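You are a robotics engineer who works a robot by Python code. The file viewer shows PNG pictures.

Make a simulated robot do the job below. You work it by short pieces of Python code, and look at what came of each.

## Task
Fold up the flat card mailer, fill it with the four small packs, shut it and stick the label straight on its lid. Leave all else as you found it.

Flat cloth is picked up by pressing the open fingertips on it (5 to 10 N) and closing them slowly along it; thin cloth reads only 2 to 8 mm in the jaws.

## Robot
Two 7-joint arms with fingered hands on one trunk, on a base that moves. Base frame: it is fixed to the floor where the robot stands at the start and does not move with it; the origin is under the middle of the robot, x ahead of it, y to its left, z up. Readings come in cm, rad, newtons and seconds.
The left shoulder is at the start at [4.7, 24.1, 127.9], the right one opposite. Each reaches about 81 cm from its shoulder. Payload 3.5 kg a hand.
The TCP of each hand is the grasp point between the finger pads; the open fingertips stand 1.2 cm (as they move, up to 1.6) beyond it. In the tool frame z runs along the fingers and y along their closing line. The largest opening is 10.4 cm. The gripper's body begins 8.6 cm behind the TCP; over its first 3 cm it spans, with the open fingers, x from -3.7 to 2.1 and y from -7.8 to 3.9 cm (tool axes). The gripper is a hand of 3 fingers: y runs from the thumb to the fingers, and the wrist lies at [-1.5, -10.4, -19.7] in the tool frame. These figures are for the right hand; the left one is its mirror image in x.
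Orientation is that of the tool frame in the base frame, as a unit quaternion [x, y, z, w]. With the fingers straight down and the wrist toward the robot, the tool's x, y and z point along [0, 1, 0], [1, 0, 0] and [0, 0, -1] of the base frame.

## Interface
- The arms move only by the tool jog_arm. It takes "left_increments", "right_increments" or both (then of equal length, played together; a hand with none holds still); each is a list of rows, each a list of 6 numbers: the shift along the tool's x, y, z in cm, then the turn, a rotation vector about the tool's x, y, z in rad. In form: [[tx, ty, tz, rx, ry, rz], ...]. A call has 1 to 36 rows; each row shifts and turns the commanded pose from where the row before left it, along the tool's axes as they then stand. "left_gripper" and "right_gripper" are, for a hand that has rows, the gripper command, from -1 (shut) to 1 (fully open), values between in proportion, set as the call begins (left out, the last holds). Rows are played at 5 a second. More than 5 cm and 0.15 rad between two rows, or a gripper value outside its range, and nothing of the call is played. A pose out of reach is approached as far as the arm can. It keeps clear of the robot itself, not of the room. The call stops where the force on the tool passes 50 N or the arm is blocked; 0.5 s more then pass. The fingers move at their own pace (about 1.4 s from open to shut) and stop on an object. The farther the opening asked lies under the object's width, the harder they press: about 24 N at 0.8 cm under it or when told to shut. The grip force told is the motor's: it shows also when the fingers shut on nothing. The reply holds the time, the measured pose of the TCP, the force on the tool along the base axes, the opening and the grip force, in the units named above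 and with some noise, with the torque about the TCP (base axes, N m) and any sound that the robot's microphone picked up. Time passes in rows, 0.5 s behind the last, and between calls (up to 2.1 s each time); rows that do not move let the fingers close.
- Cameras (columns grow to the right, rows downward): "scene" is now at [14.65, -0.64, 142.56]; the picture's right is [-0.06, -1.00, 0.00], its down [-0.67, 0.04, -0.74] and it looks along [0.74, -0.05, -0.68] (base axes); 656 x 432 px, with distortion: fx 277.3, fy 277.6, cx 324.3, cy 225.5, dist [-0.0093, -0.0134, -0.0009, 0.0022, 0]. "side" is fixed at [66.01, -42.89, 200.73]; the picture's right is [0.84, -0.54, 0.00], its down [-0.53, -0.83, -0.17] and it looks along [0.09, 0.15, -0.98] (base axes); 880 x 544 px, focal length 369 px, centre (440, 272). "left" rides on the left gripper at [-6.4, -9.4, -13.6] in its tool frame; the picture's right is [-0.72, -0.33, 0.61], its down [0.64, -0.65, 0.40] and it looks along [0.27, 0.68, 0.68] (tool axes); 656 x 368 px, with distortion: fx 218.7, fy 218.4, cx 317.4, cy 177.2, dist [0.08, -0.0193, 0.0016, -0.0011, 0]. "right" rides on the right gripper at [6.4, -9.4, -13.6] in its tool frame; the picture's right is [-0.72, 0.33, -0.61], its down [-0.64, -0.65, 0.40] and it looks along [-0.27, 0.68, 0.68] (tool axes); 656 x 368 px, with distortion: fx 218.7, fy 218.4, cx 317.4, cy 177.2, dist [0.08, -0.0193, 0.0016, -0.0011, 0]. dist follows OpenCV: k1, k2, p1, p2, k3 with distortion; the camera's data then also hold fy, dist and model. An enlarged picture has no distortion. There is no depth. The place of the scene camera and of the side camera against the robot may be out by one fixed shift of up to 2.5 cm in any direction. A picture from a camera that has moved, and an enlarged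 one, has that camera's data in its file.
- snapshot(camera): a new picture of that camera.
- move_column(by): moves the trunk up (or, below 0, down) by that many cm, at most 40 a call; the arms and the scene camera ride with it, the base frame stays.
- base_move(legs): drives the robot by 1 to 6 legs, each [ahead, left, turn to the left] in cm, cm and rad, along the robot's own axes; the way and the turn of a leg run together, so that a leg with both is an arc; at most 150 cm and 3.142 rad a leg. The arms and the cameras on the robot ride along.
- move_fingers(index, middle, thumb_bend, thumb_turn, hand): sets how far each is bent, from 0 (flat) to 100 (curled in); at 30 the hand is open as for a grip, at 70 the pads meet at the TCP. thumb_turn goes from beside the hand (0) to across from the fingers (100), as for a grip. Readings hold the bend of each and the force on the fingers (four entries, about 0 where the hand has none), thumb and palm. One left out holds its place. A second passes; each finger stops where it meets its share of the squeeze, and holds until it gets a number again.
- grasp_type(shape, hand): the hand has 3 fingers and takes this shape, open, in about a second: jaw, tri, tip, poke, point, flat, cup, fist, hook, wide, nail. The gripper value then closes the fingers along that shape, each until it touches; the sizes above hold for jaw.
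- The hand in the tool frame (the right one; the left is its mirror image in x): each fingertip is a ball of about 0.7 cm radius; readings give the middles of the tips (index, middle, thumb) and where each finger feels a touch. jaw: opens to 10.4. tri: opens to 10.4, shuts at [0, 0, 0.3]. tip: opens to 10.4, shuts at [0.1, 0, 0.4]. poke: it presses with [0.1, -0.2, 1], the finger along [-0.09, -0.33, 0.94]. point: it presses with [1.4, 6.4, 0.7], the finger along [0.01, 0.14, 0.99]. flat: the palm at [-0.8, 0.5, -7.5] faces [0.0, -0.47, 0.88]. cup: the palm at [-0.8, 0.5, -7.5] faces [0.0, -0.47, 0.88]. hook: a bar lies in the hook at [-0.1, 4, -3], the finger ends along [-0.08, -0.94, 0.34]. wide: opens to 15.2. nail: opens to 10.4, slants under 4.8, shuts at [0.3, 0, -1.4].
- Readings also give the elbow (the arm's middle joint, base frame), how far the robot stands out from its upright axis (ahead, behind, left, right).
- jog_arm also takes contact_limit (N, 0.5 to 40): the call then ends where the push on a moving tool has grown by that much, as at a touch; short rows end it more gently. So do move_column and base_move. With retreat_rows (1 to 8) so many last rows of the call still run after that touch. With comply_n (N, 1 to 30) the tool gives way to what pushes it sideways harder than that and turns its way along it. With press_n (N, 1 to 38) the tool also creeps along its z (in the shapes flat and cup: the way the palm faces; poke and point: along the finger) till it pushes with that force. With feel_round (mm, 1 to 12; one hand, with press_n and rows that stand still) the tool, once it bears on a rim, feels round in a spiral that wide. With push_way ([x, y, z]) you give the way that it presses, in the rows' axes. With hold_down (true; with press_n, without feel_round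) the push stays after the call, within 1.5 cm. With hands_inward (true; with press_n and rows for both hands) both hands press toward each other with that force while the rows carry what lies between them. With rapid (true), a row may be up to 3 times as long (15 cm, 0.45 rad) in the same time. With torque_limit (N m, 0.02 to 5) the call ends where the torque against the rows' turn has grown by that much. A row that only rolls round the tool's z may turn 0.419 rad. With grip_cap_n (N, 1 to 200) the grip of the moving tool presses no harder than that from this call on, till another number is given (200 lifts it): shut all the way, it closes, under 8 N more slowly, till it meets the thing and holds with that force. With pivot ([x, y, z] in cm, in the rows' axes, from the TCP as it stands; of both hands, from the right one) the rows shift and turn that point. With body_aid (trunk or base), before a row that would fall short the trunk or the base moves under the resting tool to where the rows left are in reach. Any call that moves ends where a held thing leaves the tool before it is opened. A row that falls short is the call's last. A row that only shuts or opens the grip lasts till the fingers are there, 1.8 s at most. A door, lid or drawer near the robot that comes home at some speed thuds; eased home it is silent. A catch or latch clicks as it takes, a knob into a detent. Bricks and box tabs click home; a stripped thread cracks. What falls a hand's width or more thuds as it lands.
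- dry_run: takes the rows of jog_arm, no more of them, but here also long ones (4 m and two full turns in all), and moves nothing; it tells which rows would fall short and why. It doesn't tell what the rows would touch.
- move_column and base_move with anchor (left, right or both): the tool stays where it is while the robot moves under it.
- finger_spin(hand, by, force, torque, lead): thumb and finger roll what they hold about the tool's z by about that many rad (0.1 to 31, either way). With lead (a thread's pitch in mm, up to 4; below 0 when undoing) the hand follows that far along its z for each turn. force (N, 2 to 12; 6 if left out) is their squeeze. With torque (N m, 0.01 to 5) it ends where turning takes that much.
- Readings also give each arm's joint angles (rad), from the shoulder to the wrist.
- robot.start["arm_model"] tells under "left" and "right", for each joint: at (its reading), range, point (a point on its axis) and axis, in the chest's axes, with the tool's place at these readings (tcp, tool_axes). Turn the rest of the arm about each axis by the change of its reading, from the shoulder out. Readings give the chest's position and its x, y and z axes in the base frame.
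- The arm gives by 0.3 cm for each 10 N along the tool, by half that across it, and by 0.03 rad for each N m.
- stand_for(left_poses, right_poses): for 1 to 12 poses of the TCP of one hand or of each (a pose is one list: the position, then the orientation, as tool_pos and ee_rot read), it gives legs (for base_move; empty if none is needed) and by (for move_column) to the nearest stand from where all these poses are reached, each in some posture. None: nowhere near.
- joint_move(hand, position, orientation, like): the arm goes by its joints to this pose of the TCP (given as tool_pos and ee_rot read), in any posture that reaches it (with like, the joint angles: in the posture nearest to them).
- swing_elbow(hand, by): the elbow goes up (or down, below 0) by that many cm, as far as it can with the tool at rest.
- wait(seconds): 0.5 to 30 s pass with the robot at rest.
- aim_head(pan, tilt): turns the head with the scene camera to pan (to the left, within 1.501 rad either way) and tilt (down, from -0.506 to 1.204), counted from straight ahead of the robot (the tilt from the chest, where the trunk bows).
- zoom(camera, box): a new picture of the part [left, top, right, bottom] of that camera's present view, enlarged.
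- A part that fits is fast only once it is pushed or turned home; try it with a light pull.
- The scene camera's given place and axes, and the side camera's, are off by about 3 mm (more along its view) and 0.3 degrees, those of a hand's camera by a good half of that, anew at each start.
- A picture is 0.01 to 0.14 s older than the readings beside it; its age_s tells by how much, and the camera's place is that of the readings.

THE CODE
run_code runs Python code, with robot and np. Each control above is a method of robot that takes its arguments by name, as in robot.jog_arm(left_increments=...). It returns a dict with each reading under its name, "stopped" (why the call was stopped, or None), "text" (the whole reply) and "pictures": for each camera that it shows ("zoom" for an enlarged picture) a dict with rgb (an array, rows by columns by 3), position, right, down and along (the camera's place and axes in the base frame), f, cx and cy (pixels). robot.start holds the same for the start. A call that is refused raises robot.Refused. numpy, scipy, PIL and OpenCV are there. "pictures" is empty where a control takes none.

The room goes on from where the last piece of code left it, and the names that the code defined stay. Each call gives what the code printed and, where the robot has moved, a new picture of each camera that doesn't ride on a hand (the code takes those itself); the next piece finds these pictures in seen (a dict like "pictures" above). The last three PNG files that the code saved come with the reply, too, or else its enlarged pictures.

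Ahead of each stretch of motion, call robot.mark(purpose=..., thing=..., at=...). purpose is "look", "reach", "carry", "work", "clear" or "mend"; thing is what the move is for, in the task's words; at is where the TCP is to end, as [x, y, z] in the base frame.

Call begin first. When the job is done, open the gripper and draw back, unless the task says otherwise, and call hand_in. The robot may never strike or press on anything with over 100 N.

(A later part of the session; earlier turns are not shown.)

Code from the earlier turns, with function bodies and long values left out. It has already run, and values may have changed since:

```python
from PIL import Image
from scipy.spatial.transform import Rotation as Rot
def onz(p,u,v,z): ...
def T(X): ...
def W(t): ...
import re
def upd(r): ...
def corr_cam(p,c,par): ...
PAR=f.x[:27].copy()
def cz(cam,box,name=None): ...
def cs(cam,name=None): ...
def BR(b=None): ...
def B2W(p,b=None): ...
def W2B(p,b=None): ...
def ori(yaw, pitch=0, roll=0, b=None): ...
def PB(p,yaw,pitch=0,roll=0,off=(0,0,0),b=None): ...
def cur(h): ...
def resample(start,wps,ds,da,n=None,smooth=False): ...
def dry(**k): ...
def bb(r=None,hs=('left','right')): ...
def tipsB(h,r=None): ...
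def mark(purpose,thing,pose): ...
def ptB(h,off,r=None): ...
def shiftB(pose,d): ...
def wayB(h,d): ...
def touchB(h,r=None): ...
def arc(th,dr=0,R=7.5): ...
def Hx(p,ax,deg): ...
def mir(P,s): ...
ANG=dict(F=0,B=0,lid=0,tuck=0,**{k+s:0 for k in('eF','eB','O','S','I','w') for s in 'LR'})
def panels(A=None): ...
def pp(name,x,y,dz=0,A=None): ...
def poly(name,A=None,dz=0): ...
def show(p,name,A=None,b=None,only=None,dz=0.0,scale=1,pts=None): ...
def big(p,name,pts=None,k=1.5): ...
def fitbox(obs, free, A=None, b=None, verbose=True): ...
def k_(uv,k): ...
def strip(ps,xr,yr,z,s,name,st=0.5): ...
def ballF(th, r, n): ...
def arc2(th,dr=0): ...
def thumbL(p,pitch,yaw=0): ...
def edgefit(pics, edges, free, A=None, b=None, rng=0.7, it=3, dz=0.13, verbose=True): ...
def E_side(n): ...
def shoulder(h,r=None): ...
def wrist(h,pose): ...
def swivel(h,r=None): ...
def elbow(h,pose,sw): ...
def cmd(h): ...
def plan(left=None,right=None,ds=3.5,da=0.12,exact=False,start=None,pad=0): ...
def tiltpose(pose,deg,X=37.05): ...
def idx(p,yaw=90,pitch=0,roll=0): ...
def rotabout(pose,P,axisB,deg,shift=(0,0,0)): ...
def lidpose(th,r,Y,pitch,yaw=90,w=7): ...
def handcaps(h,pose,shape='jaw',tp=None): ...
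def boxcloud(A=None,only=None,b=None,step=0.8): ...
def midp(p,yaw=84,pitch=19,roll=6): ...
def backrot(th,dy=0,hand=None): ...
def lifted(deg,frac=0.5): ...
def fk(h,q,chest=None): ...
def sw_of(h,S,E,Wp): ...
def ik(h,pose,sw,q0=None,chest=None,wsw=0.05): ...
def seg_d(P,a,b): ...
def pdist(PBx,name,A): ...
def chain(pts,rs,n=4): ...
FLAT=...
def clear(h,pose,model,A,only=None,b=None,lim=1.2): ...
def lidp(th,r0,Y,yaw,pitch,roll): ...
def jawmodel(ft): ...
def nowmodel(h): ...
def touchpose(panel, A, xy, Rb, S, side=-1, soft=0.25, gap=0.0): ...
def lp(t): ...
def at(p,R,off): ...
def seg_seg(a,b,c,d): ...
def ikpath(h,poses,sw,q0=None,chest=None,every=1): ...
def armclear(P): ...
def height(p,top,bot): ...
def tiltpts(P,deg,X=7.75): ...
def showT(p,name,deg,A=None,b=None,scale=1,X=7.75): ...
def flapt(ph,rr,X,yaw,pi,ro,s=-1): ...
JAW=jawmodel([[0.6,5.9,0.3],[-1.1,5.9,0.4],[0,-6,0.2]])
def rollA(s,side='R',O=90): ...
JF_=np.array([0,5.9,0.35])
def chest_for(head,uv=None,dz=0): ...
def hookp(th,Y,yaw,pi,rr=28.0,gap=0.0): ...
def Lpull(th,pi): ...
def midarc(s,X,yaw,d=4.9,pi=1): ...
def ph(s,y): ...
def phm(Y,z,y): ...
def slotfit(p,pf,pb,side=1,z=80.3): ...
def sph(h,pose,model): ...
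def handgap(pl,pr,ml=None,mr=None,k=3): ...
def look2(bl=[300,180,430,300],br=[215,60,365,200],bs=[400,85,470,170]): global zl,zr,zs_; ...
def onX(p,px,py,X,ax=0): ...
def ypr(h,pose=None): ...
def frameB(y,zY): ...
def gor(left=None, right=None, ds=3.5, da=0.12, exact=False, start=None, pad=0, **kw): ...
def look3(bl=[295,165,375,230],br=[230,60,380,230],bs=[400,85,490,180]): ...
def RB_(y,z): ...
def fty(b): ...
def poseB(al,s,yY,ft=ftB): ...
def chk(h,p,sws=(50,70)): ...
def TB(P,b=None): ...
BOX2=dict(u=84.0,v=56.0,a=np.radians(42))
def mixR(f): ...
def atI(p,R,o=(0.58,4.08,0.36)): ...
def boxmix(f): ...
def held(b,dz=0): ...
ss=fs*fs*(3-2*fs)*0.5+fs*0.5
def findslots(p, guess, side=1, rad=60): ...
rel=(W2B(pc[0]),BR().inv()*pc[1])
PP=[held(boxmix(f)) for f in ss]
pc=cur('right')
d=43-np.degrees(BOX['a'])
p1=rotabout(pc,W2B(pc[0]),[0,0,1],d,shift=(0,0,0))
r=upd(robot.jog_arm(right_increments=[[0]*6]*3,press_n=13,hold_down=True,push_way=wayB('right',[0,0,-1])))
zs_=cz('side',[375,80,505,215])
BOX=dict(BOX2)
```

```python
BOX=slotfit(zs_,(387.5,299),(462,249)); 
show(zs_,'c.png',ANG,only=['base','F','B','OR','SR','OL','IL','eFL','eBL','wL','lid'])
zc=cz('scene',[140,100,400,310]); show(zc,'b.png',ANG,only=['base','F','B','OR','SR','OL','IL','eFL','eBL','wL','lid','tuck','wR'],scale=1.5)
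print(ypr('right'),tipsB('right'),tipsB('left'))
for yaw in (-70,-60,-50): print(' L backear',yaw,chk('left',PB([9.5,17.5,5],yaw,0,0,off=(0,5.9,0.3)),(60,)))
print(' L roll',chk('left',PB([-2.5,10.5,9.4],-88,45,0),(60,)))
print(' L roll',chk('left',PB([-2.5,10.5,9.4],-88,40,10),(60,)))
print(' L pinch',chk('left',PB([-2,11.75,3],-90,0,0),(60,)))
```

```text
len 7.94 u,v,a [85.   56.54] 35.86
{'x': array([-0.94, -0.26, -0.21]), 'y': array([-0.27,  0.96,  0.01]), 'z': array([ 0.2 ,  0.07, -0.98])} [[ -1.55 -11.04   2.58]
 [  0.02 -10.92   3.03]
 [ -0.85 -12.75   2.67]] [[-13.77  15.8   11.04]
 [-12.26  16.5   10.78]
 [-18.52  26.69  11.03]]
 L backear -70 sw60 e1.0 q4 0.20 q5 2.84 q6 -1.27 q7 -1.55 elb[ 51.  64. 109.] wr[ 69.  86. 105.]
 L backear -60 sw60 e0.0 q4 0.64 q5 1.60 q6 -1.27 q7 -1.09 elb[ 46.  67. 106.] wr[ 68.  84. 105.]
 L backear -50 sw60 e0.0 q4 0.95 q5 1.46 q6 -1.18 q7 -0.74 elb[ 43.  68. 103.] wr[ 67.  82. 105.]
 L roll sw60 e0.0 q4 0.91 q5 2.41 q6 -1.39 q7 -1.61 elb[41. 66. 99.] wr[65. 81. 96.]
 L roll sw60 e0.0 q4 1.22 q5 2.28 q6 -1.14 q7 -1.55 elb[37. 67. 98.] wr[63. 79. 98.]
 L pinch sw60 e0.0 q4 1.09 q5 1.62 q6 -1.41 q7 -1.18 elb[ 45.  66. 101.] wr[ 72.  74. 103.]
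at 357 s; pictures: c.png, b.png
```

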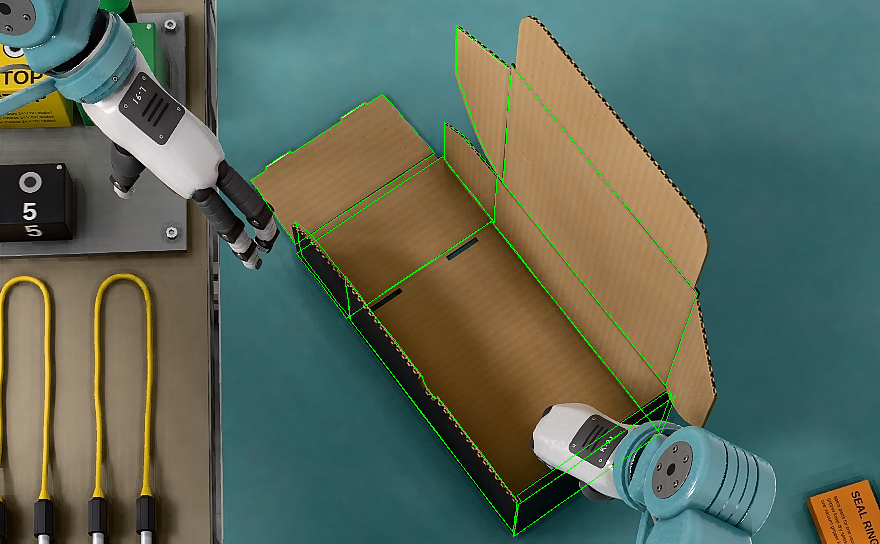

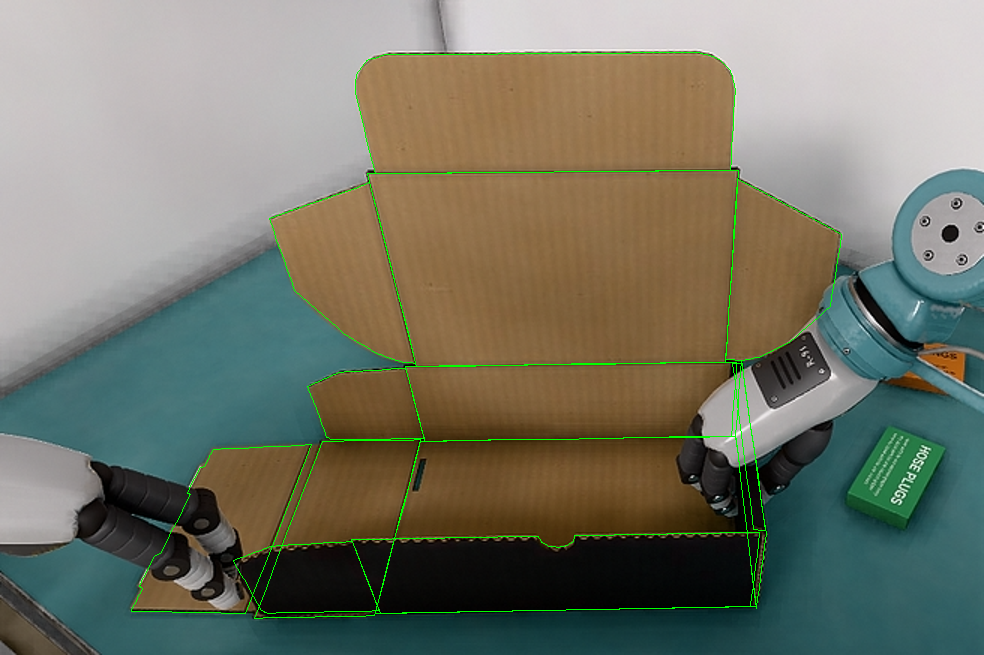

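```python
MX=np.array([-1,1,1,1]); SL_=np.vstack([JAW['index'][:4],JAW['middle'][:4]])*MX
print(SL_.round(2).tolist())
RbF=ori(-64,0,0)
def earpose(n,e,Rb,gap=0,rad=5.2,h=4.6):
    sx=-1 if n=='eFL' else 1
    return touchpose(n,dict(ANG,**{n:e}),(sx*(7.65+h),11.75+rad),Rb,SL_,gap=gap)
es=[0,12,26,40,54,68,82,96,110,123,135,145,152,156]
PF=[earpose('eFL',e,RbF) for e in es]
for e,q in zip(es,PF): print(e,W2B(q[0]+q[1].apply(JF_)),clear('left',q,JAW,dict(ANG,eFL=e),lim=0.5))
pa=earpose('eFL',0,RbF,gap=1.2); pb=shiftB(pa,[-1.0,0,2.5])
dry(left=[pb,pa]+PF,ds=2.0)
```

```text
[[-0.6, 5.9, 0.3, 0.72], [-0.65, 5.76, -0.72, 0.79], [-0.7, 5.63, -1.75, 0.86], [-0.74, 5.49, -2.77, 0.93], [1.1, 5.9, 0.4, 0.72], [1.09, 6.12, -0.75, 0.79], [1.08, 6.34, -1.91, 0.86], [1.06, 6.57, -3.06, 0.93]]
0 [-9.98 16.92  2.24] middle4/eFL:-0.16o
12 [-8.9  17.08  2.09] middle4/eFL:-0.20o
26 [-7.62 16.96  1.95] middle4/eFL:-0.24o
40 [-6.41 16.53  1.87] middle4/eFL:-0.27o
54 [-5.32 15.82  1.85] middle4/eFL:-0.29o
68 [-4.34 14.89  1.95] middle4/eFL:-0.29o
82 [-3.2  13.77  2.39] index0/eFL:0.33o middle4/eFL:-0.22o
96 [-2.09 12.36  2.96] index0/eFL:0.00o middle3/eFL:0.12o
110 [-1.8  11.04  3.06] index4/eFL:-0.01o
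123 [-2.02  9.89  2.94] index4/eFL:-0.04o
135 [-2.48  8.92  2.8 ] index4/eFL:-0.07o
145 [-3.02  8.19  2.68] index4/eFL:-0.10o
152 [-3.47  7.74  2.61] index4/eFL:-0.11o
156 [-3.75  7.51  2.57] index4/eFL:-0.12o
13 rows: every row is in reach
left fingertips at the last pose, as now bent (base frame): [[97.4, 8.4, 82.7], [98.9, 9.3, 82.5], [92.1, 19.1, 82.8]]
at 359 s; pictures: scene, side
```

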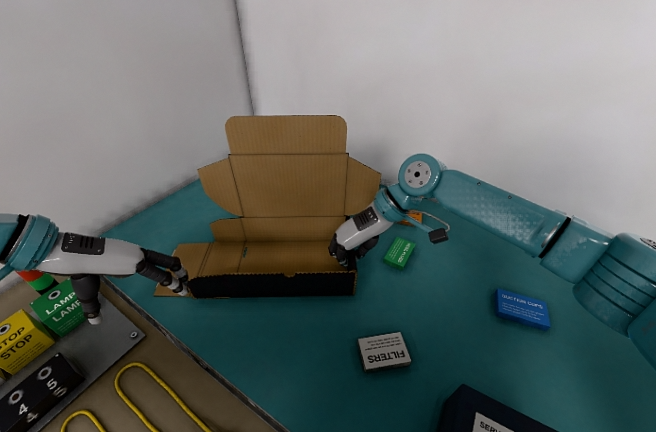

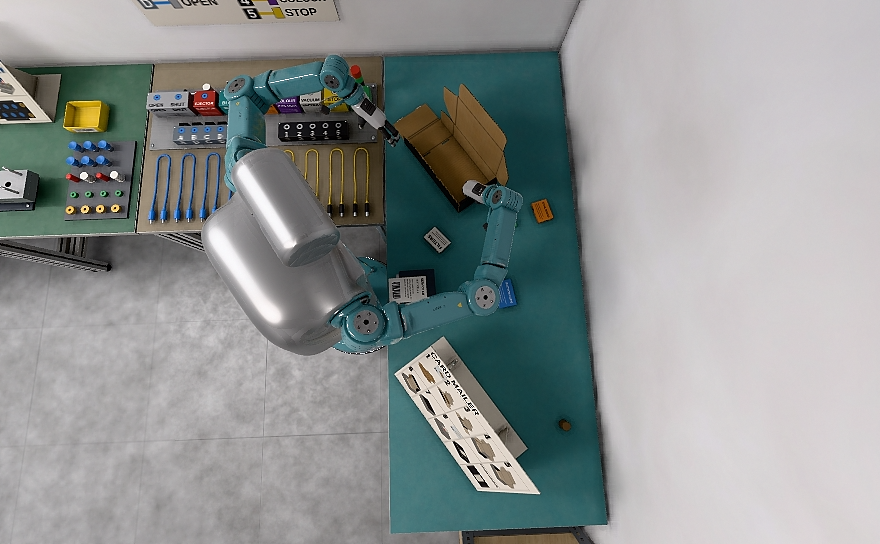

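```python
SL_=np.vstack([JAW['index'][:3],JAW['middle'][:3]])*MX
def earpose(n,e,Rb,gap=0,rad=5.2,ztip=5.0):
    sx=-1 if n=='eFL' else 1
    q=touchpose(n,dict(ANG,**{n:e}),(sx*(7.65+5),11.75+rad),Rb,SL_,gap=gap)
    return shiftB(q,[0,0,ztip-W2B(q[0]+q[1].apply(JF_))[2]])
es=[0,15,30,45,60,75,90,104,118,131,142,150,155]
PF=[earpose('eFL',e,RbF) for e in es]
pa=earpose('eFL',0,RbF,gap=1.0); pb=shiftB(pa,[-1.0,0,2.5])
print([clear('left',q,JAW,dict(ANG,eFL=e),lim=0.05) for e,q in zip(es,PF)][::3])
mark('work','mailer',cur('right'))
r=upd(robot.jog_arm(right_increments=[[0]*6]*2,press_n=22,hold_down=True,push_way=wayB('right',[0,0,-1])))
mark('work','mailer front left ear',PF[-1])
r=gor(left=[pb,pa]+PF,ds=1.5,contact_limit=None) if False else gor(left=[pb,pa]+PF,ds=1.5)
print(tipsB('left'),touchB('left'),tipsB('right'))
zs_=cz('side',[375,80,505,215]); show(zs_,'c.png',dict(ANG,eFL=155),only=['base','F','B','OL','IL','eFL','eBL'])
zc=cz('scene',[150,180,330,310]); show(zc,'b.png',dict(ANG,eFL=155),only=['base','F','B','OL','IL','eFL','eBL'],scale=1.5)
```

```text
['middle2/eFL:0.02o', 'middle2/eFL:0.03o', 'index0/eFL:0.00o', 'index2/eFL:0.00o', 'index2/eFL:0.00o']
t 363.9 stopped: None
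  >> left joints allow a turn about the tool's z of: [2.443, -1.745]
  L B [-6.49 13.01  5.38] F [ 0.44  0.68 -1.1 ] w 9.52 g 0.1 ff [0.9, 0.0, 0.0, 0.0, 0.0, 0.1] elbT [36.7  67.8  98.51]
  R B [ -0.87 -11.48   2.96] F [-0.3  -3.69 22.1 ] w 0.39 g 24.4 ff [19.8, 6.8, 0.0, 0.0, 30.9, 0.0] elbT [ 89.35  11.49 103.22]
[[-4.91  8.72  4.77]
 [-2.92  8.18  5.02]
 [-9.14 18.4   5.23]] [array([-5.75,  8.3 ,  6.92]), None, None] [[ -1.47 -10.73   2.45]
 [ -0.07 -10.6    3.01]
 [ -0.87 -12.53   2.62]]
at 364 s; pictures: scene, side, c.png, b.png
```

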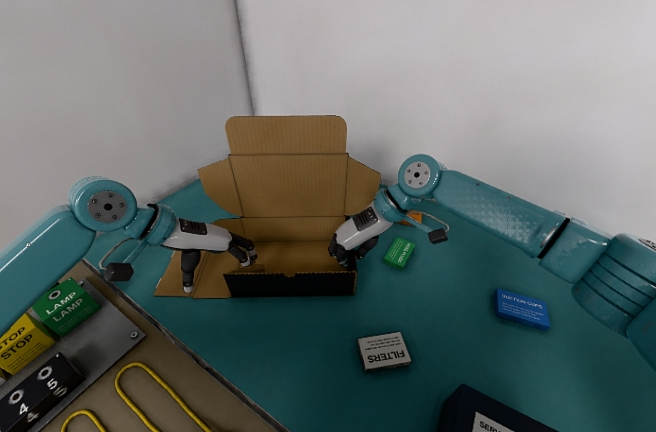

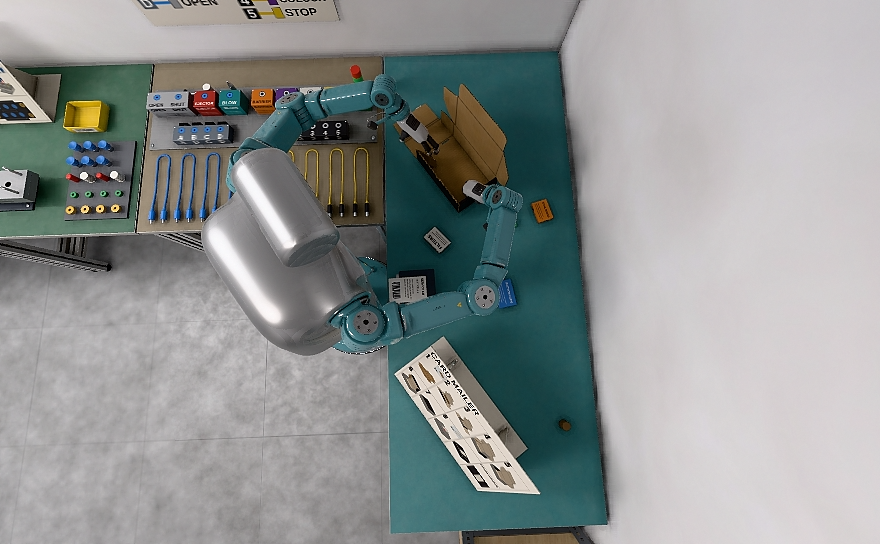

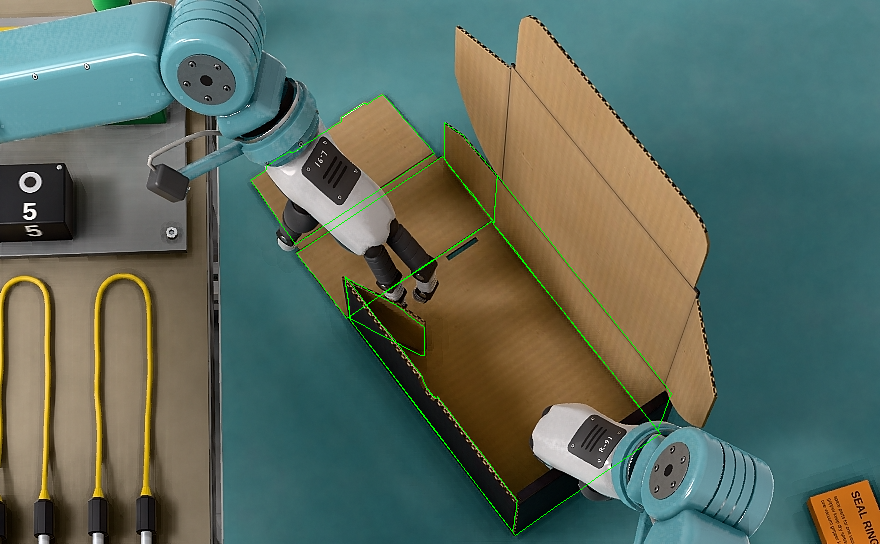

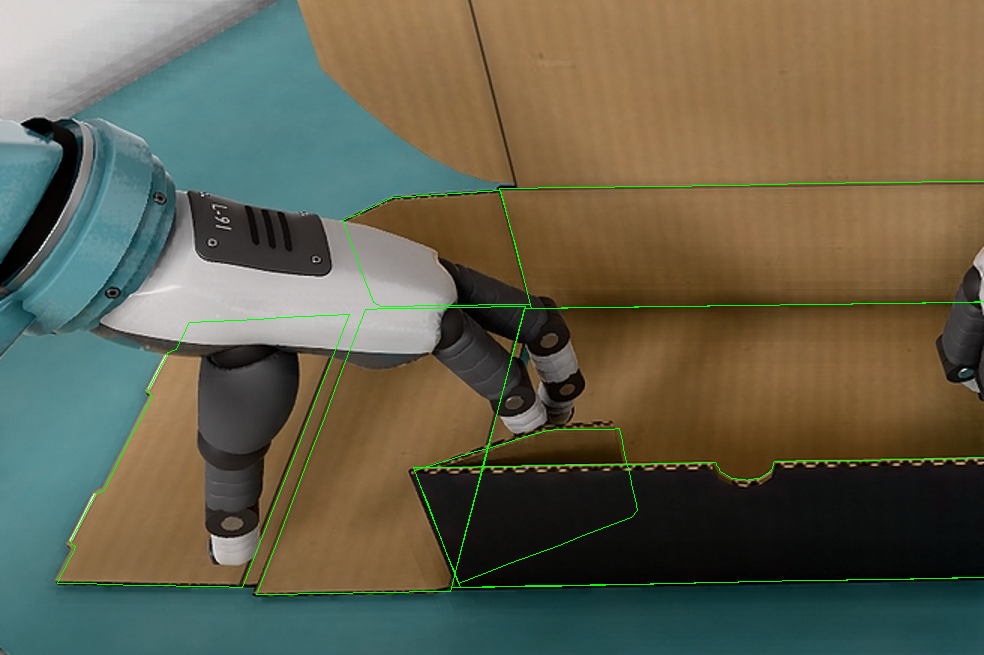

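```python
RbB=ori(-57,0,0)
p0=cmd('left'); f1=shiftB(p0,[-0.3,-0.14,0])
ret=[earpose('eFL',e,RbF) for e in (135,112)]+[earpose('eFL',92,ori(-62))]
def tipat(p,R): return (B2W(p)-R.apply(JF_),R)
rnd=[tipat([1.5,16.5,5],ori(-60)),tipat([5.6,20.6,5],ori(-58)),tipat([8.6,21.2,5],RbB),tipat([10.4,19.6,5],RbB)]
esb=[0,15,30,45,60,75,90,104,118,131,142,150]
PBk=[earpose('eBL',0,RbB,gap=0.5,rad=5.5)]+[earpose('eBL',e,RbB,rad=5.5 if e<40 else 5.2) for e in esb[1:]]
for q in resample(ret[-1],rnd+PBk[:1],1.0,0.1): print(W2B(q[0]+q[1].apply(JF_)),clear('left',q,JAW,dict(ANG,eFL=90),lim=0.7))
for e,q in zip(esb,PBk): print(e,W2B(q[0]+q[1].apply(JF_)),clear('left',q,JAW,dict(ANG,eFL=90,eBL=e),lim=0.6))
dry(left=[f1]+ret+rnd+PBk,ds=1.9)
```

```text
[-1.34 13.45  5.  ] index0/eFL:0.54o
[-0.67 14.18  5.  ] 
[ 0.01 14.9   5.  ] 
[ 0.69 15.63  5.  ] 
[ 1.37 16.36  5.  ] 
[ 2.06 17.06  5.  ] 
[ 2.76 17.76  5.  ] 
[ 3.46 18.46  5.  ] 
[ 4.16 19.16  5.  ] 
[ 4.86 19.86  5.  ] 
[ 5.56 20.56  5.  ] 
[ 6.51 20.78  5.  ] 
[ 7.48 20.97  5.  ] 
[ 8.44 21.17  5.  ] 
[ 9.2  20.67  5.  ] 
[ 9.91 20.03  5.  ] 
[10.33 19.31  5.  ] 
[10.11 18.38  5.  ] 
[ 9.89 17.45  5.  ] index2/eBL:0.53o index8/wL:0.69i
0 [ 9.89 17.45  5.  ] index2/eBL:0.53o
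15 [ 7.92 17.54  5.  ] index2/eBL:0.04o
30 [ 6.46 17.25  5.  ] index2/eBL:0.04o
45 [ 5.34 16.37  5.  ] index2/eBL:0.01o middle4/wL:0.56i
60 [ 4.27 15.44  5.  ] index2/eBL:0.02o
75 [ 3.47 14.26  5.  ] index1/eBL:0.01o
90 [ 2.9  12.95  5.  ] index0/eBL:0.00o middle2/eBL:0.40o
104 [ 2.33 11.53  5.  ] index0/eBL:0.01o middle2/eBL:0.00o
118 [ 1.8  10.18  5.  ] index0/eBL:0.44o middle2/eBL:0.00o
131 [1.98 8.94 5.  ] middle2/eBL:0.03o
142 [2.51 8.06 5.  ] middle2/eBL:0.03o
150 [3.01 7.51 5.  ] middle2/eBL:0.04o
21 rows: every row is in reach
left fingertips at the last pose, as now bent (base frame): [[103.6, 9.5, 84.8], [105.5, 9.9, 84.8], [97.6, 18.9, 85.1]]
at 368 s; pictures: scene, side
```

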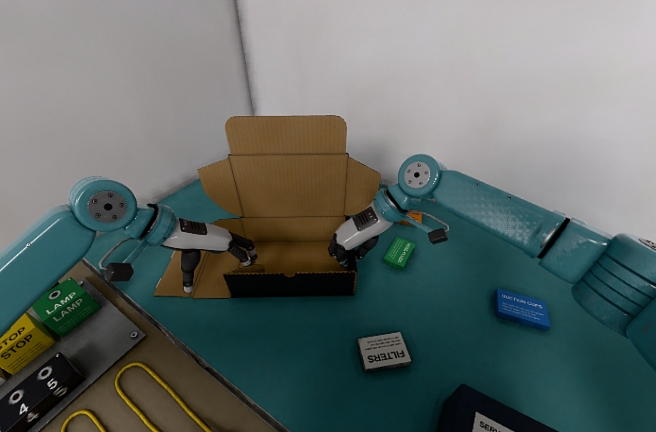

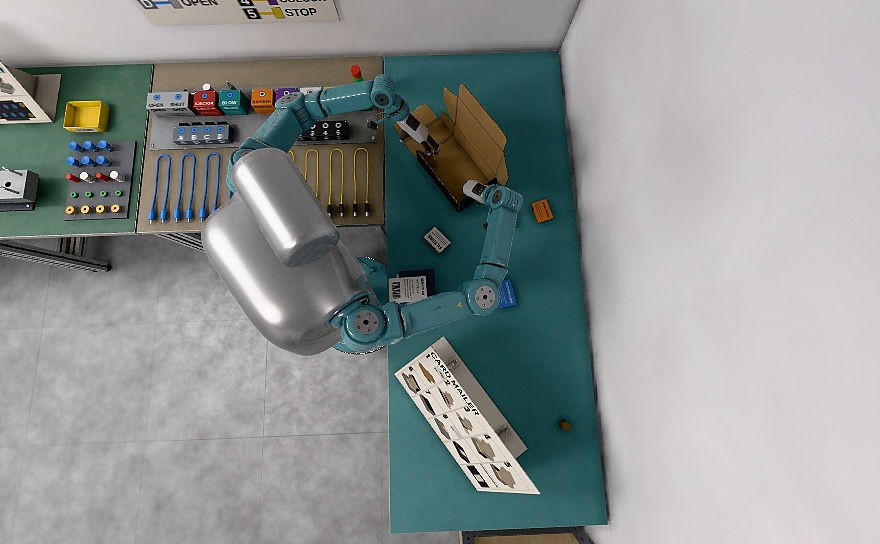

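```python
rest=resample(f1,ret+rnd+PBk,1.7,0.1)
mark('work','mailer back left ear',rest[-1])
r=gor(left=[f1,f1]+rest,exact=True)
print(tipsB('left'),touchB('left'))
A=dict(ANG,eFL=90,eBL=150)
zs_=cz('side',[400,100,470,170]); show(zs_,'c.png',A,only=['base','eFL','eBL'])
zc=cz('scene',[200,200,290,305]); show(zc,'b.png',A,only=['base','eFL','eBL'],scale=1.5)
pl=cs('left'); show(pl,'a.png',A,only=['base','eFL','eBL'],scale=2)
```

```text
t 374.1 stopped: None
  >> left joints allow a turn about the tool's z of: [0.873, -2.967]
  L B [-0.34 12.62  5.02] F [-0.77  0.54 -0.4 ] w 9.81 g 0.1 ff [0.1, 0.7, 0.1, 0.1, 0.0, 0.1] elbT [41.56 66.48 99.3 ]
  R B [ -0.87 -11.46   2.93] F [ 0.11 -3.51 20.8 ] w 0.39 g 24.0 ff [19.7, 7.0, 0.1, 0.0, 30.7, 0.0] elbT [ 89.35  11.49 103.22]
[[ 2.34  7.32  4.67]
 [ 3.8   8.27  4.6 ]
 [-3.62 17.65  4.93]] [None, array([4.79, 7.33, 6.26]), None]
at 374 s; pictures: scene, side, c.png, b.png, a.png
```

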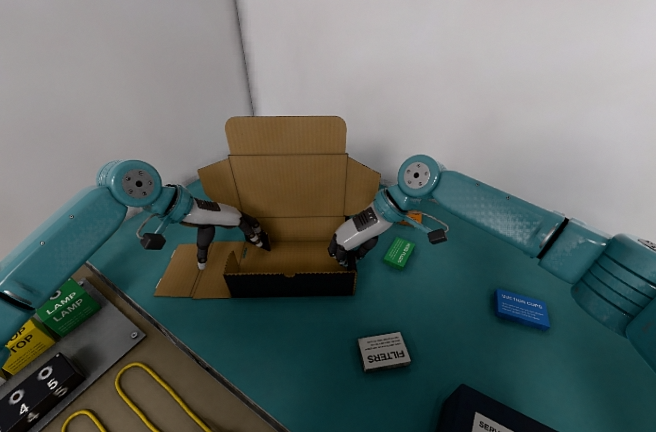

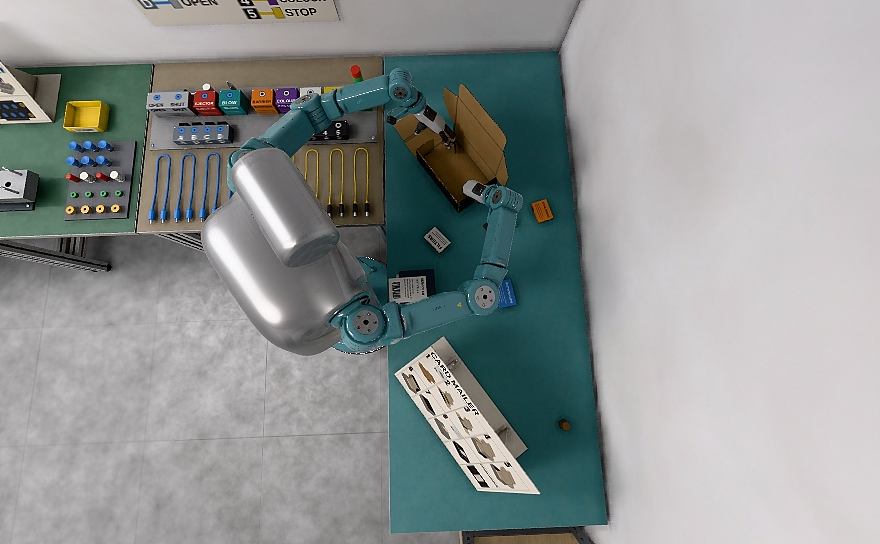

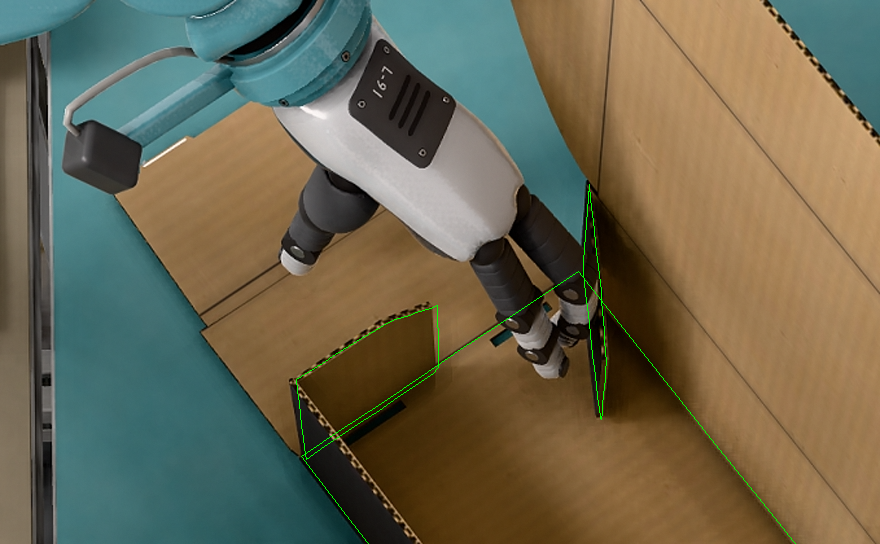

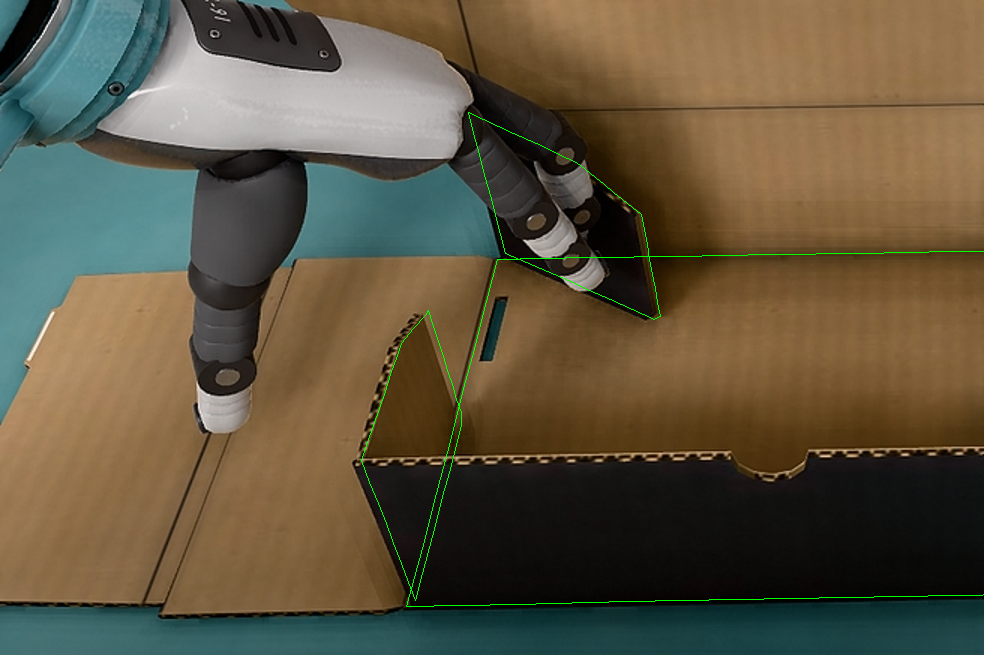

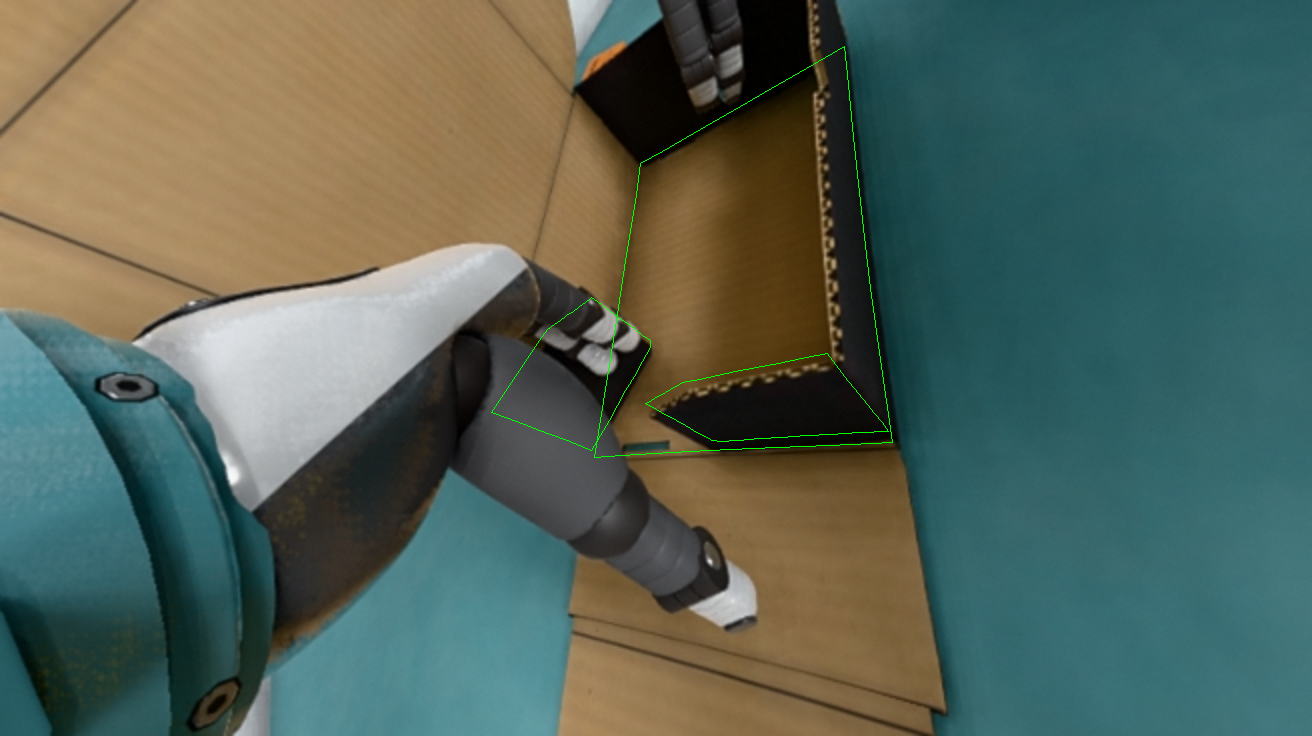

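```python
for k,v in FLAT.items(): print(k,np.round(v,2).tolist())
for px in ((349,121),(349,141),(278,141),(371,88),(372,110),(378,150)):
    s_=seen['side']; s_=corr_cam(s_,'side',PAR); print(px,T(onz(s_,*px,80.6)).round(1),T(onz(s_,*px,85)).round(1))
```

```text
index [[1.14, 9.5, -2.18, 0.72], [1.13, 8.85, -2.88, 0.79], [1.12, 8.2, -3.59, 0.86], [1.11, 7.55, -4.3, 0.93], [1.1, 6.9, -5.0, 1.0], [1.08, 5.98, -5.68, 1.04], [1.05, 5.05, -6.35, 1.08], [1.02, 4.12, -7.02, 1.11], [1.0, 3.2, -7.7, 1.15]]
middle [[-1.12, 10.65, -1.98, 0.72], [-1.12, 9.89, -2.71, 0.79], [-1.11, 9.12, -3.44, 0.86], [-1.1, 8.36, -4.17, 0.93], [-1.1, 7.6, -4.9, 1.0], [-1.08, 6.5, -5.6, 1.04], [-1.05, 5.4, -6.3, 1.08], [-1.02, 4.3, -7.0, 1.11], [-1.0, 3.2, -7.7, 1.15]]
thumb [[6.3, 3.3, -4.9, 0.75], [6.3, 2.87, -5.08, 0.79], [6.3, 2.45, -5.25, 0.82], [6.3, 2.03, -5.42, 0.86], [6.3, 1.6, -5.6, 0.9], [5.98, 1.13, -5.95, 0.99], [5.65, 0.65, -6.3, 1.08], [5.32, 0.18, -6.65, 1.16], [5.0, -0.3, -7.0, 1.25], [4.15, -0.65, -7.4, 1.31], [3.3, -1.0, -7.8, 1.38], [2.45, -1.35, -8.2, 1.44], [1.6, -1.7, -8.6, 1.5]]
body [[0.0, 0.9, -9.0, 2.3], [-0.12, -0.32, -9.95, 2.4], [-0.25, -1.55, -10.9, 2.5], [-0.38, -2.78, -11.85, 2.6], [-0.5, -4.0, -12.8, 2.7], [-0.62, -4.58, -13.23, 2.92], [-0.75, -5.15, -13.65, 3.15], [-0.88, -5.72, -14.08, 3.38], [-1.0, -6.3, -14.5, 3.6], [-1.12, -7.32, -15.8, 3.9], [-1.25, -8.35, -17.1, 4.2], [-1.38, -9.38, -18.4, 4.5], [-1.5, -10.4, -19.7, 4.8], [3.0, -8.0, -15.0, 1.3], [4.7, -8.9, -14.6, 1.75], [6.4, -9.8, -14.2, 2.2]]
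(349, 121) [47.6 75.9 80.6] [48.8 73.2 85. ]
(349, 141) [47.9 68.3 80.6] [49.1 65.8 85. ]
(278, 141) [23.2 68.3 80.6] [25.2 65.9 85. ]
(371, 88) [54.9 88.9 80.6] [55.8 85.6 85. ]
(372, 110) [55.6 80.2 80.6] [56.4 77.3 85. ]
(378, 150) [58.1 64.9 80.6] [58.9 62.5 85. ]
at 374 s; pictures: none, as the robot has not moved
```

```python
OBS={'black':([23,68,80],[48.5,76.5,85.5]),'mods':([0,79.5,80],[56.6,89,87.6]),'plate':([0,67,80],[58.1,91,80.6]),'lamp':([50,85.7,80],[54,89.7,92.6]),'table':([-50,38,70],[126,104,80]),'wall':([-50,104.5,70],[200,110,200])}
def obs(h,pose,model,lim=2.0,sw=None):
    m=np.array([-1 if h=='left' else 1,1,1]); o=[]
    S=np.vstack(list(model.values())); nm=[f'{k}{i}' for k,v in model.items() for i in range(len(v))]
    P=np.array([T(x) for x in pose[0]+pose[1].apply(S[:,:3]*m)]); rr=S[:,3]
    if sw is not None:
        q,e,J=ik(h,pose,sw); Q=np.linspace(T(J[3]),T(J[5]),8); P=np.vstack([P,Q]); rr=np.r_[rr,[4.3]*8]; nm+=[f'arm{i}' for i in range(8)]
        if e>0.1: o.append(f'IK{e:.1f}')
    for k,(lo,hi) in OBS.items():
        d=np.linalg.norm(np.maximum(0,np.maximum(np.array(lo)-P,P-np.array(hi))),axis=1)-rr; i=d.argmin()
        if d[i]<lim: o.append(f'{nm[i]}/{k}:{d[i]:.1f}')
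    return ' '.join(o)
for o_ in ((-88,-20,60),(-80,-22,60),(-80,-25,62),(-75,-20,58)):
    Rb=ori(*o_); q=tipat([-5.3,20.5,1.7],Rb)
    print(o_,ypr('left',q),W2B(q[0]+q[1].apply([[-0.6,5.9,0.3],[1.1,5.9,0.4],[0,-6,0.2]])).round(1).tolist(),'|',obs('left',q,JAW,2.5,60),'| pre:',obs('left',shiftB(q,[-4.5,0,0.5]),JAW,2.5,60))
    print('    ',chk('left',q,(60,)))
```

```text
(-88, -20, 60) {'x': array([ 0.51, -0.28,  0.81]), 'y': array([ 0.03, -0.94, -0.34]), 'z': array([ 0.86,  0.2 , -0.47])} [[-5.6, 20.7, 1.2], [-4.7, 20.2, 2.6], [-5.8, 31.6, 5.8]] | body15/black:1.0 index0/table:0.5 | pre: body15/black:1.5 index0/table:1.0
     sw60 e0.0 q4 2.02 q5 0.98 q6 -0.81 q7 -1.62 elb[22. 62. 94.] wr[49. 69. 98.]
(-80, -22, 60) {'x': array([ 0.55, -0.23,  0.8 ]), 'y': array([ 0.16, -0.91, -0.37]), 'z': array([ 0.82,  0.33, -0.46])} [[-5.7, 20.6, 1.2], [-4.7, 20.3, 2.6], [-7.3, 31.3, 6.2]] | body15/black:1.5 index0/table:0.5 | pre: index0/table:1.0
     sw60 e0.0 q4 2.12 q5 0.68 q6 -0.88 q7 -1.30 elb[22. 62. 94.] wr[49. 66. 98.]
(-80, -25, 62) {'x': array([ 0.53, -0.29,  0.8 ]), 'y': array([ 0.16, -0.89, -0.42]), 'z': array([ 0.84,  0.35, -0.43])} [[-5.7, 20.7, 1.2], [-4.7, 20.2, 2.6], [-7.3, 31.1, 6.8]] | body15/black:1.7 index0/table:0.5 | pre: index0/table:1.0
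     sw60 e0.0 q4 2.13 q5 0.62 q6 -0.89 q7 -1.30 elb[22. 62. 94.] wr[49. 65. 98.]
(-75, -20, 58) {'x': array([ 0.59, -0.14,  0.8 ]), 'y': array([ 0.24, -0.91, -0.34]), 'z': array([ 0.77,  0.39, -0.5 ])} [[-5.7, 20.6, 1.2], [-4.6, 20.4, 2.6], [-8.3, 31.2, 5.8]] | body15/black:1.7 index0/table:0.5 | pre: index0/table:1.0
     sw60 e0.0 q4 2.14 q5 0.58 q6 -0.92 q7 -1.11 elb[22. 63. 94.] wr[50. 65. 98.]
at 374 s; pictures: none, as the robot has not moved
```

```python
OBS['black']=([23,68,80],[48.5,76.5,84.5])
A0=dict(ANG,eFL=89,eBL=89)
RbS=ori(-76,-22,60); pUn=tipat([-5.3,20.8,1.7],RbS); pPs=shiftB(pUn,[-4.6,-1.0,0.6])
p0=cmd('left'); f1=shiftB(p0,[0.66,-0.36,0])
ret=[earpose('eBL',e,RbB) for e in (135,114)]+[earpose('eBL',93,RbB)]
way=[tipat([1.0,16.5,7.0],ori(-62,-4,8)),tipat([-4.5,19.5,8.5],ori(-69,-12,30)),tipat([-10.0,19.8,6.5],ori(-74,-19,50)),tipat([-11,19.6,3.6],RbS),pPs]
TILT=18.0
def tiltinv(q,deg): return rotabout(q,[7.8,0,0],[0,1,0],-deg)
for q in resample(ret[-1],way,1.6,0.15): print(W2B(q[0]+q[1].apply(JF_)),clear('left',tiltinv(q,TILT),JAW,A0,only=['OL','SL','IL','eFL','F','eBL','wL'],lim=1.0).replace('table','(t)'),'|',obs('left',q,JAW,1.5))
print('under',clear('left',tiltinv(pUn,TILT),JAW,A0,only=['OL','SL','IL','eFL','F'],lim=1.0))
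ST_=np.vstack([JAW['index'][:2],JAW['middle'][:2]])*MX
stages=[(45,3,0.6,-5.6,(-78,-8,58)),(60,8,1.6,-5.4,(-80,8,52)),(73,13,2.6,-4.8,(-83,22,42)),(83,17,3.4,-3.8,(-86,35,28)),(88,24,3.8,-2.8,(-88,46,14))]
PRaise=[]
for O,c,d,X,o_ in stages:
    A=dict(A0,OL=O,SL=c,IL=c*0.9); q=touchpose('IL',A,(X,20.28+d),ori(*o_),ST_); PRaise.append(q)
    print(O,W2B(q[0]+q[1].apply(JF_)),'thumb',W2B(q[0]+q[1].apply([0,-6,0.2])),clear('left',q,JAW,A,only=['OL','SL','IL','eFL','F','wL'],lim=0.5),'|',obs('left',q,JAW,2.0,60))
```

```text
[ 2.24 13.83  5.62] index3/eFL:0.72o index0/eBL:0.77o middle3/eBL:0.99o | 
[ 1.7  14.99  6.23]  | 
[ 1.15 16.17  6.83]  | 
[ 0.04 17.    7.27]  | 
[-1.29 17.7   7.64]  | 
[-2.61 18.42  8.  ]  | 
[-3.91 19.16  8.34]  | 
[-5.36 19.53  8.2 ]  | 
[-6.93 19.61  7.64]  | 
[-8.49 19.7   7.07] index/(t):0.47 | 
[-10.01  19.8    6.47] index/(t):-0.60 | 
[-10.55  19.69   4.92] index/(t):-2.25 middle/(t):-0.71 body/(t):-1.03 | 
[-10.86  19.63   3.43] index/(t):-3.77 middle/(t):-2.20 thumb/(t):-0.41 body/(t):-3.36 | 
[-9.9 19.8  2.3] index/(t):-4.56 middle/(t):-2.98 thumb/(t):-1.20 body/(t):-4.14 | index0/table:1.1
under index/table:-3.70 middle3/OL:0.02o middle2/SL:0.27o middle1/IL:0.50o middle/table:-2.13 thumb/table:-0.34 body/table:-3.29
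45 [-5.36 19.47  4.37] thumb [-7.93 30.96  6.1 ] middle2/OL:0.42o middle2/SL:-0.25o middle2/IL:-0.82o | 
60 [-5.08 17.58  7.47] thumb [-7.24 29.18  5.9 ] index0/SL:0.50o index2/IL:0.19o middle3/IL:-1.05o | 
73 [-4.26 15.08 10.8 ] thumb [-5.71 26.06  6.45] index0/IL:0.00o | 
83 [-3.31 12.42 11.86] thumb [-4.07 22.21  5.14] index0/IL:0.00o | 
88 [-2.52 10.2  11.69] thumb [-2.85 18.57  3.23] index0/IL:0.00o middle0/IL:0.36o | body12/mods:1.6 body12/lamp:1.6
at 374 s; pictures: scene, side
```

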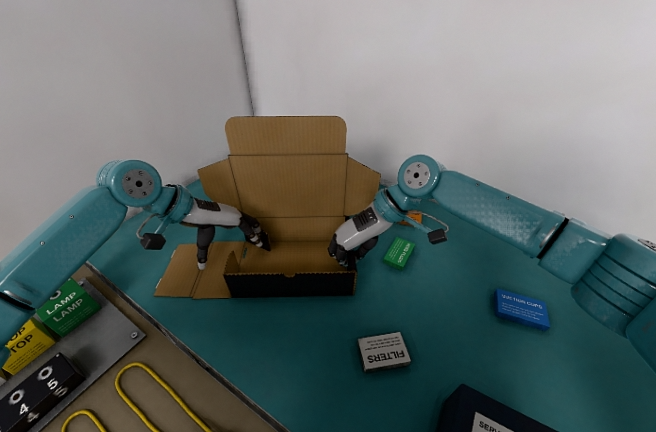

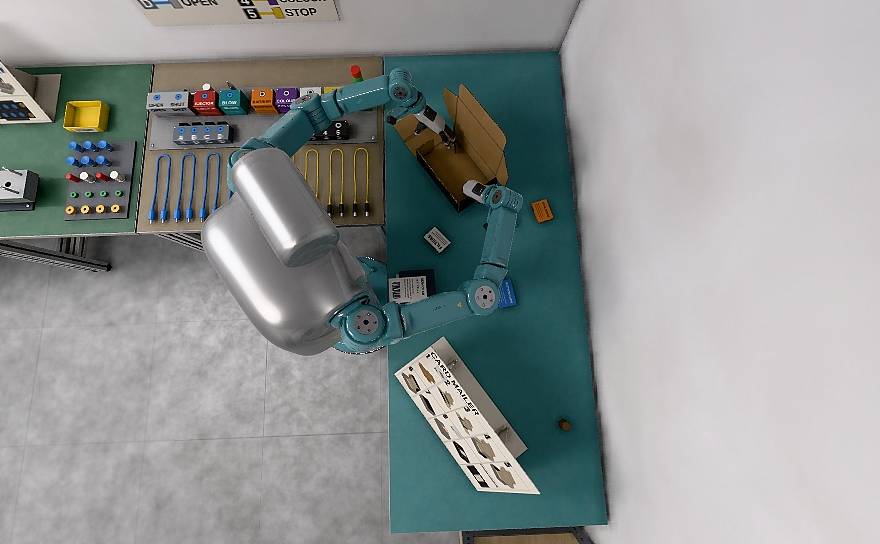

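```python
cr=cmd('right'); mr=cur('right'); pv=np.array([-0.9,-11.6,2.7])
Rp=rotabout(cr,pv,[0,0,1],-11); Ru=rotabout(shiftB(mr,[0,0,0.15]),pv,[0,0,1],-11); RFLAT=Ru
PL_=[f1,f1]+resample(f1,ret+way,1.8,0.125); n=len(PL_); print(n)
k=8
PR_=[cr]*3+resample(cr,[Rp],2,0.06,k-3)+[Ru]
m=n-len(PR_)-2
PR_+=[rotabout(Ru,[7.8,0,0],[0,1,0],TILT*(0.5-0.5*np.cos(np.pi*(i+1)/m))) for i in range(m)]; PR_+=[PR_[-1]]*2
for i in range(6,n): 
    tl=np.degrees((Ru[1].inv()*PR_[i][1]).magnitude()) if i>=k else 0
    print(i,round(tl),W2B(PL_[i][0]+PL_[i][1].apply(JF_)),re.sub(r'\w+/table:\S+','',clear('left',tiltinv(PL_[i],tl),JAW,A0,only=['OL','SL','IL','eFL','F','eBL','wL'],lim=0.8)))
print(clear('right',tiltinv(PR_[-1],TILT),nowmodel('right'),A0,only=['wR','F','lid']))
t=dry(left=PL_,right=PR_,exact=True)
ikpath('right',[Rp,PR_[-1]],swivel('right'))
```

```text
18
6 0 [ 1.9  14.55  6.  ] 
7 0 [ 1.27 15.92  6.71] 
8 0 [ 0.11 16.96  7.25] 
9 1 [-1.4  17.76  7.67] 
10 3 [-2.91 18.59  8.08] 
11 7 [-4.4  19.44  8.47] 
12 11 [-6.06 19.56  7.95] 
13 15 [-7.72 19.65  7.35] 
14 17 [-9.37 19.75  6.74] 
15 18 [-10.38  19.72   5.41]   
16 18 [-10.99  19.6    3.63]    
17 18 [-9.9 19.8  2.3]    

18 rows: every row is in reach
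left fingertips at the last pose, as now bent (base frame): [[90.8, 20.7, 81.8], [91.8, 20.5, 83.1], [87.7, 31.1, 86.8]]
right fingertips at the last pose, as now bent (base frame): [[102.6, -9.1, 85.3], [104.1, -9.2, 85.3], [103.1, -11.0, 85.3]]
0 q [ 1.33  0.49 -1.25  1.32  1.6  -1.02 -1.05] err 0.0 sw 72 elbT [ 89.  10. 102.] wrT [ 96.  37. 101.] board/disp (8.2, 17.9)
1 q [ 1.51  0.25 -1.27  0.75  1.89 -1.36 -1.2 ] err 0.0 sw 72 elbT [ 87.  17. 106.] wrT [102.  41. 105.] board/disp (12.4, 20.7)
at 374 s; pictures: scene, side
```

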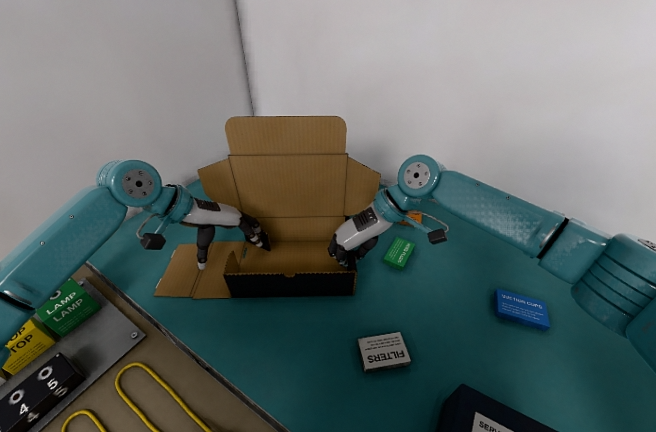

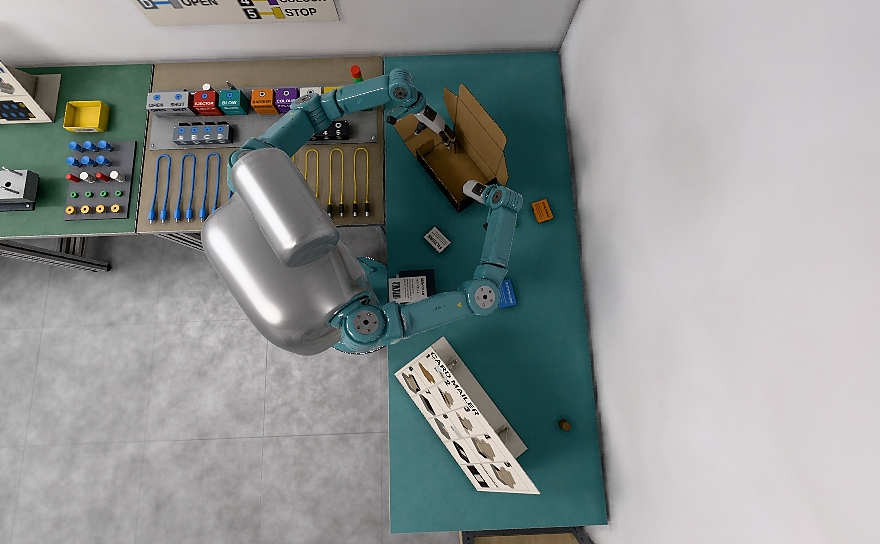

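```python
way=[tipat([1.0,16.5,7.0],ori(-62,-4,8)),tipat([-4.5,19.5,8.5],ori(-69,-12,30)),tipat([-10.3,19.8,6.8],ori(-74,-19,50)),tipat([-11.5,19.6,4.0],RbS)]
PL_=[f1,f1]+resample(f1,ret+way,1.8,0.125,16)
mark('work','mailer left flap',PL_[-1])
r=gor(left=PL_,right=PR_,exact=True)
print(tipsB('left'),tipsB('right'))
def showT2(p,name,A,deg,only=None,scale=1,b=None):
    b=b or BOX; Rt=Rot.from_rotvec(BR(b).apply([0,1,0])*np.radians(-deg)); O=B2W([7.8,0,0],b)
    q=dict(p); q['position']=O+Rt.apply(np.array(p['position'])-O)
    for k in ('right','down','along'): q[k]=Rt.apply(p[k])
    show(q,name,A,b=b,only=only,scale=scale)
on=['base','F','B','OL','IL','eFL','eBL','lid']
zs_=cz('side',[375,80,505,215]); showT2(zs_,'c.png',A0,TILT,on)
zc=cz('scene',[120,130,380,320]); showT2(zc,'b.png',A0,TILT,on,1.5)
pl=cs('left'); showT2(pl,'a.png',A0,TILT,on,2)
```

```text
t 378.7 stopped: None
  >> left joints allow a turn about the tool's z of: [2.967, -3.142]
  >> right joints allow a turn about the tool's z of: [3.142, -0.175]
  L B [-13.06  24.69   6.44] F [-0.5   0.03  0.2 ] w 9.87 g 0.1 ff [0.0, 0.1, 0.0, 0.0, 0.0, 0.0] elbT [ 18.1   67.29 105.68]
  R B [  0.47 -11.36   5.62] F [ 0.09 -0.21 -0.2 ] w 0.38 g 24.0 ff [15.5, 8.3, 0.0, 0.0, 23.6, 0.1] elbT [ 87.46  17.37 105.85]
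[[-11.9   19.6    3.59]
 [-10.86  19.3    4.95]
 [-14.27  30.17   8.59]] [[ -0.2  -10.57   5.39]
 [  1.38 -10.44   5.23]
 [  0.28 -12.31   5.34]]
at 379 s; pictures: scene, side, c.png, b.png, a.png
```

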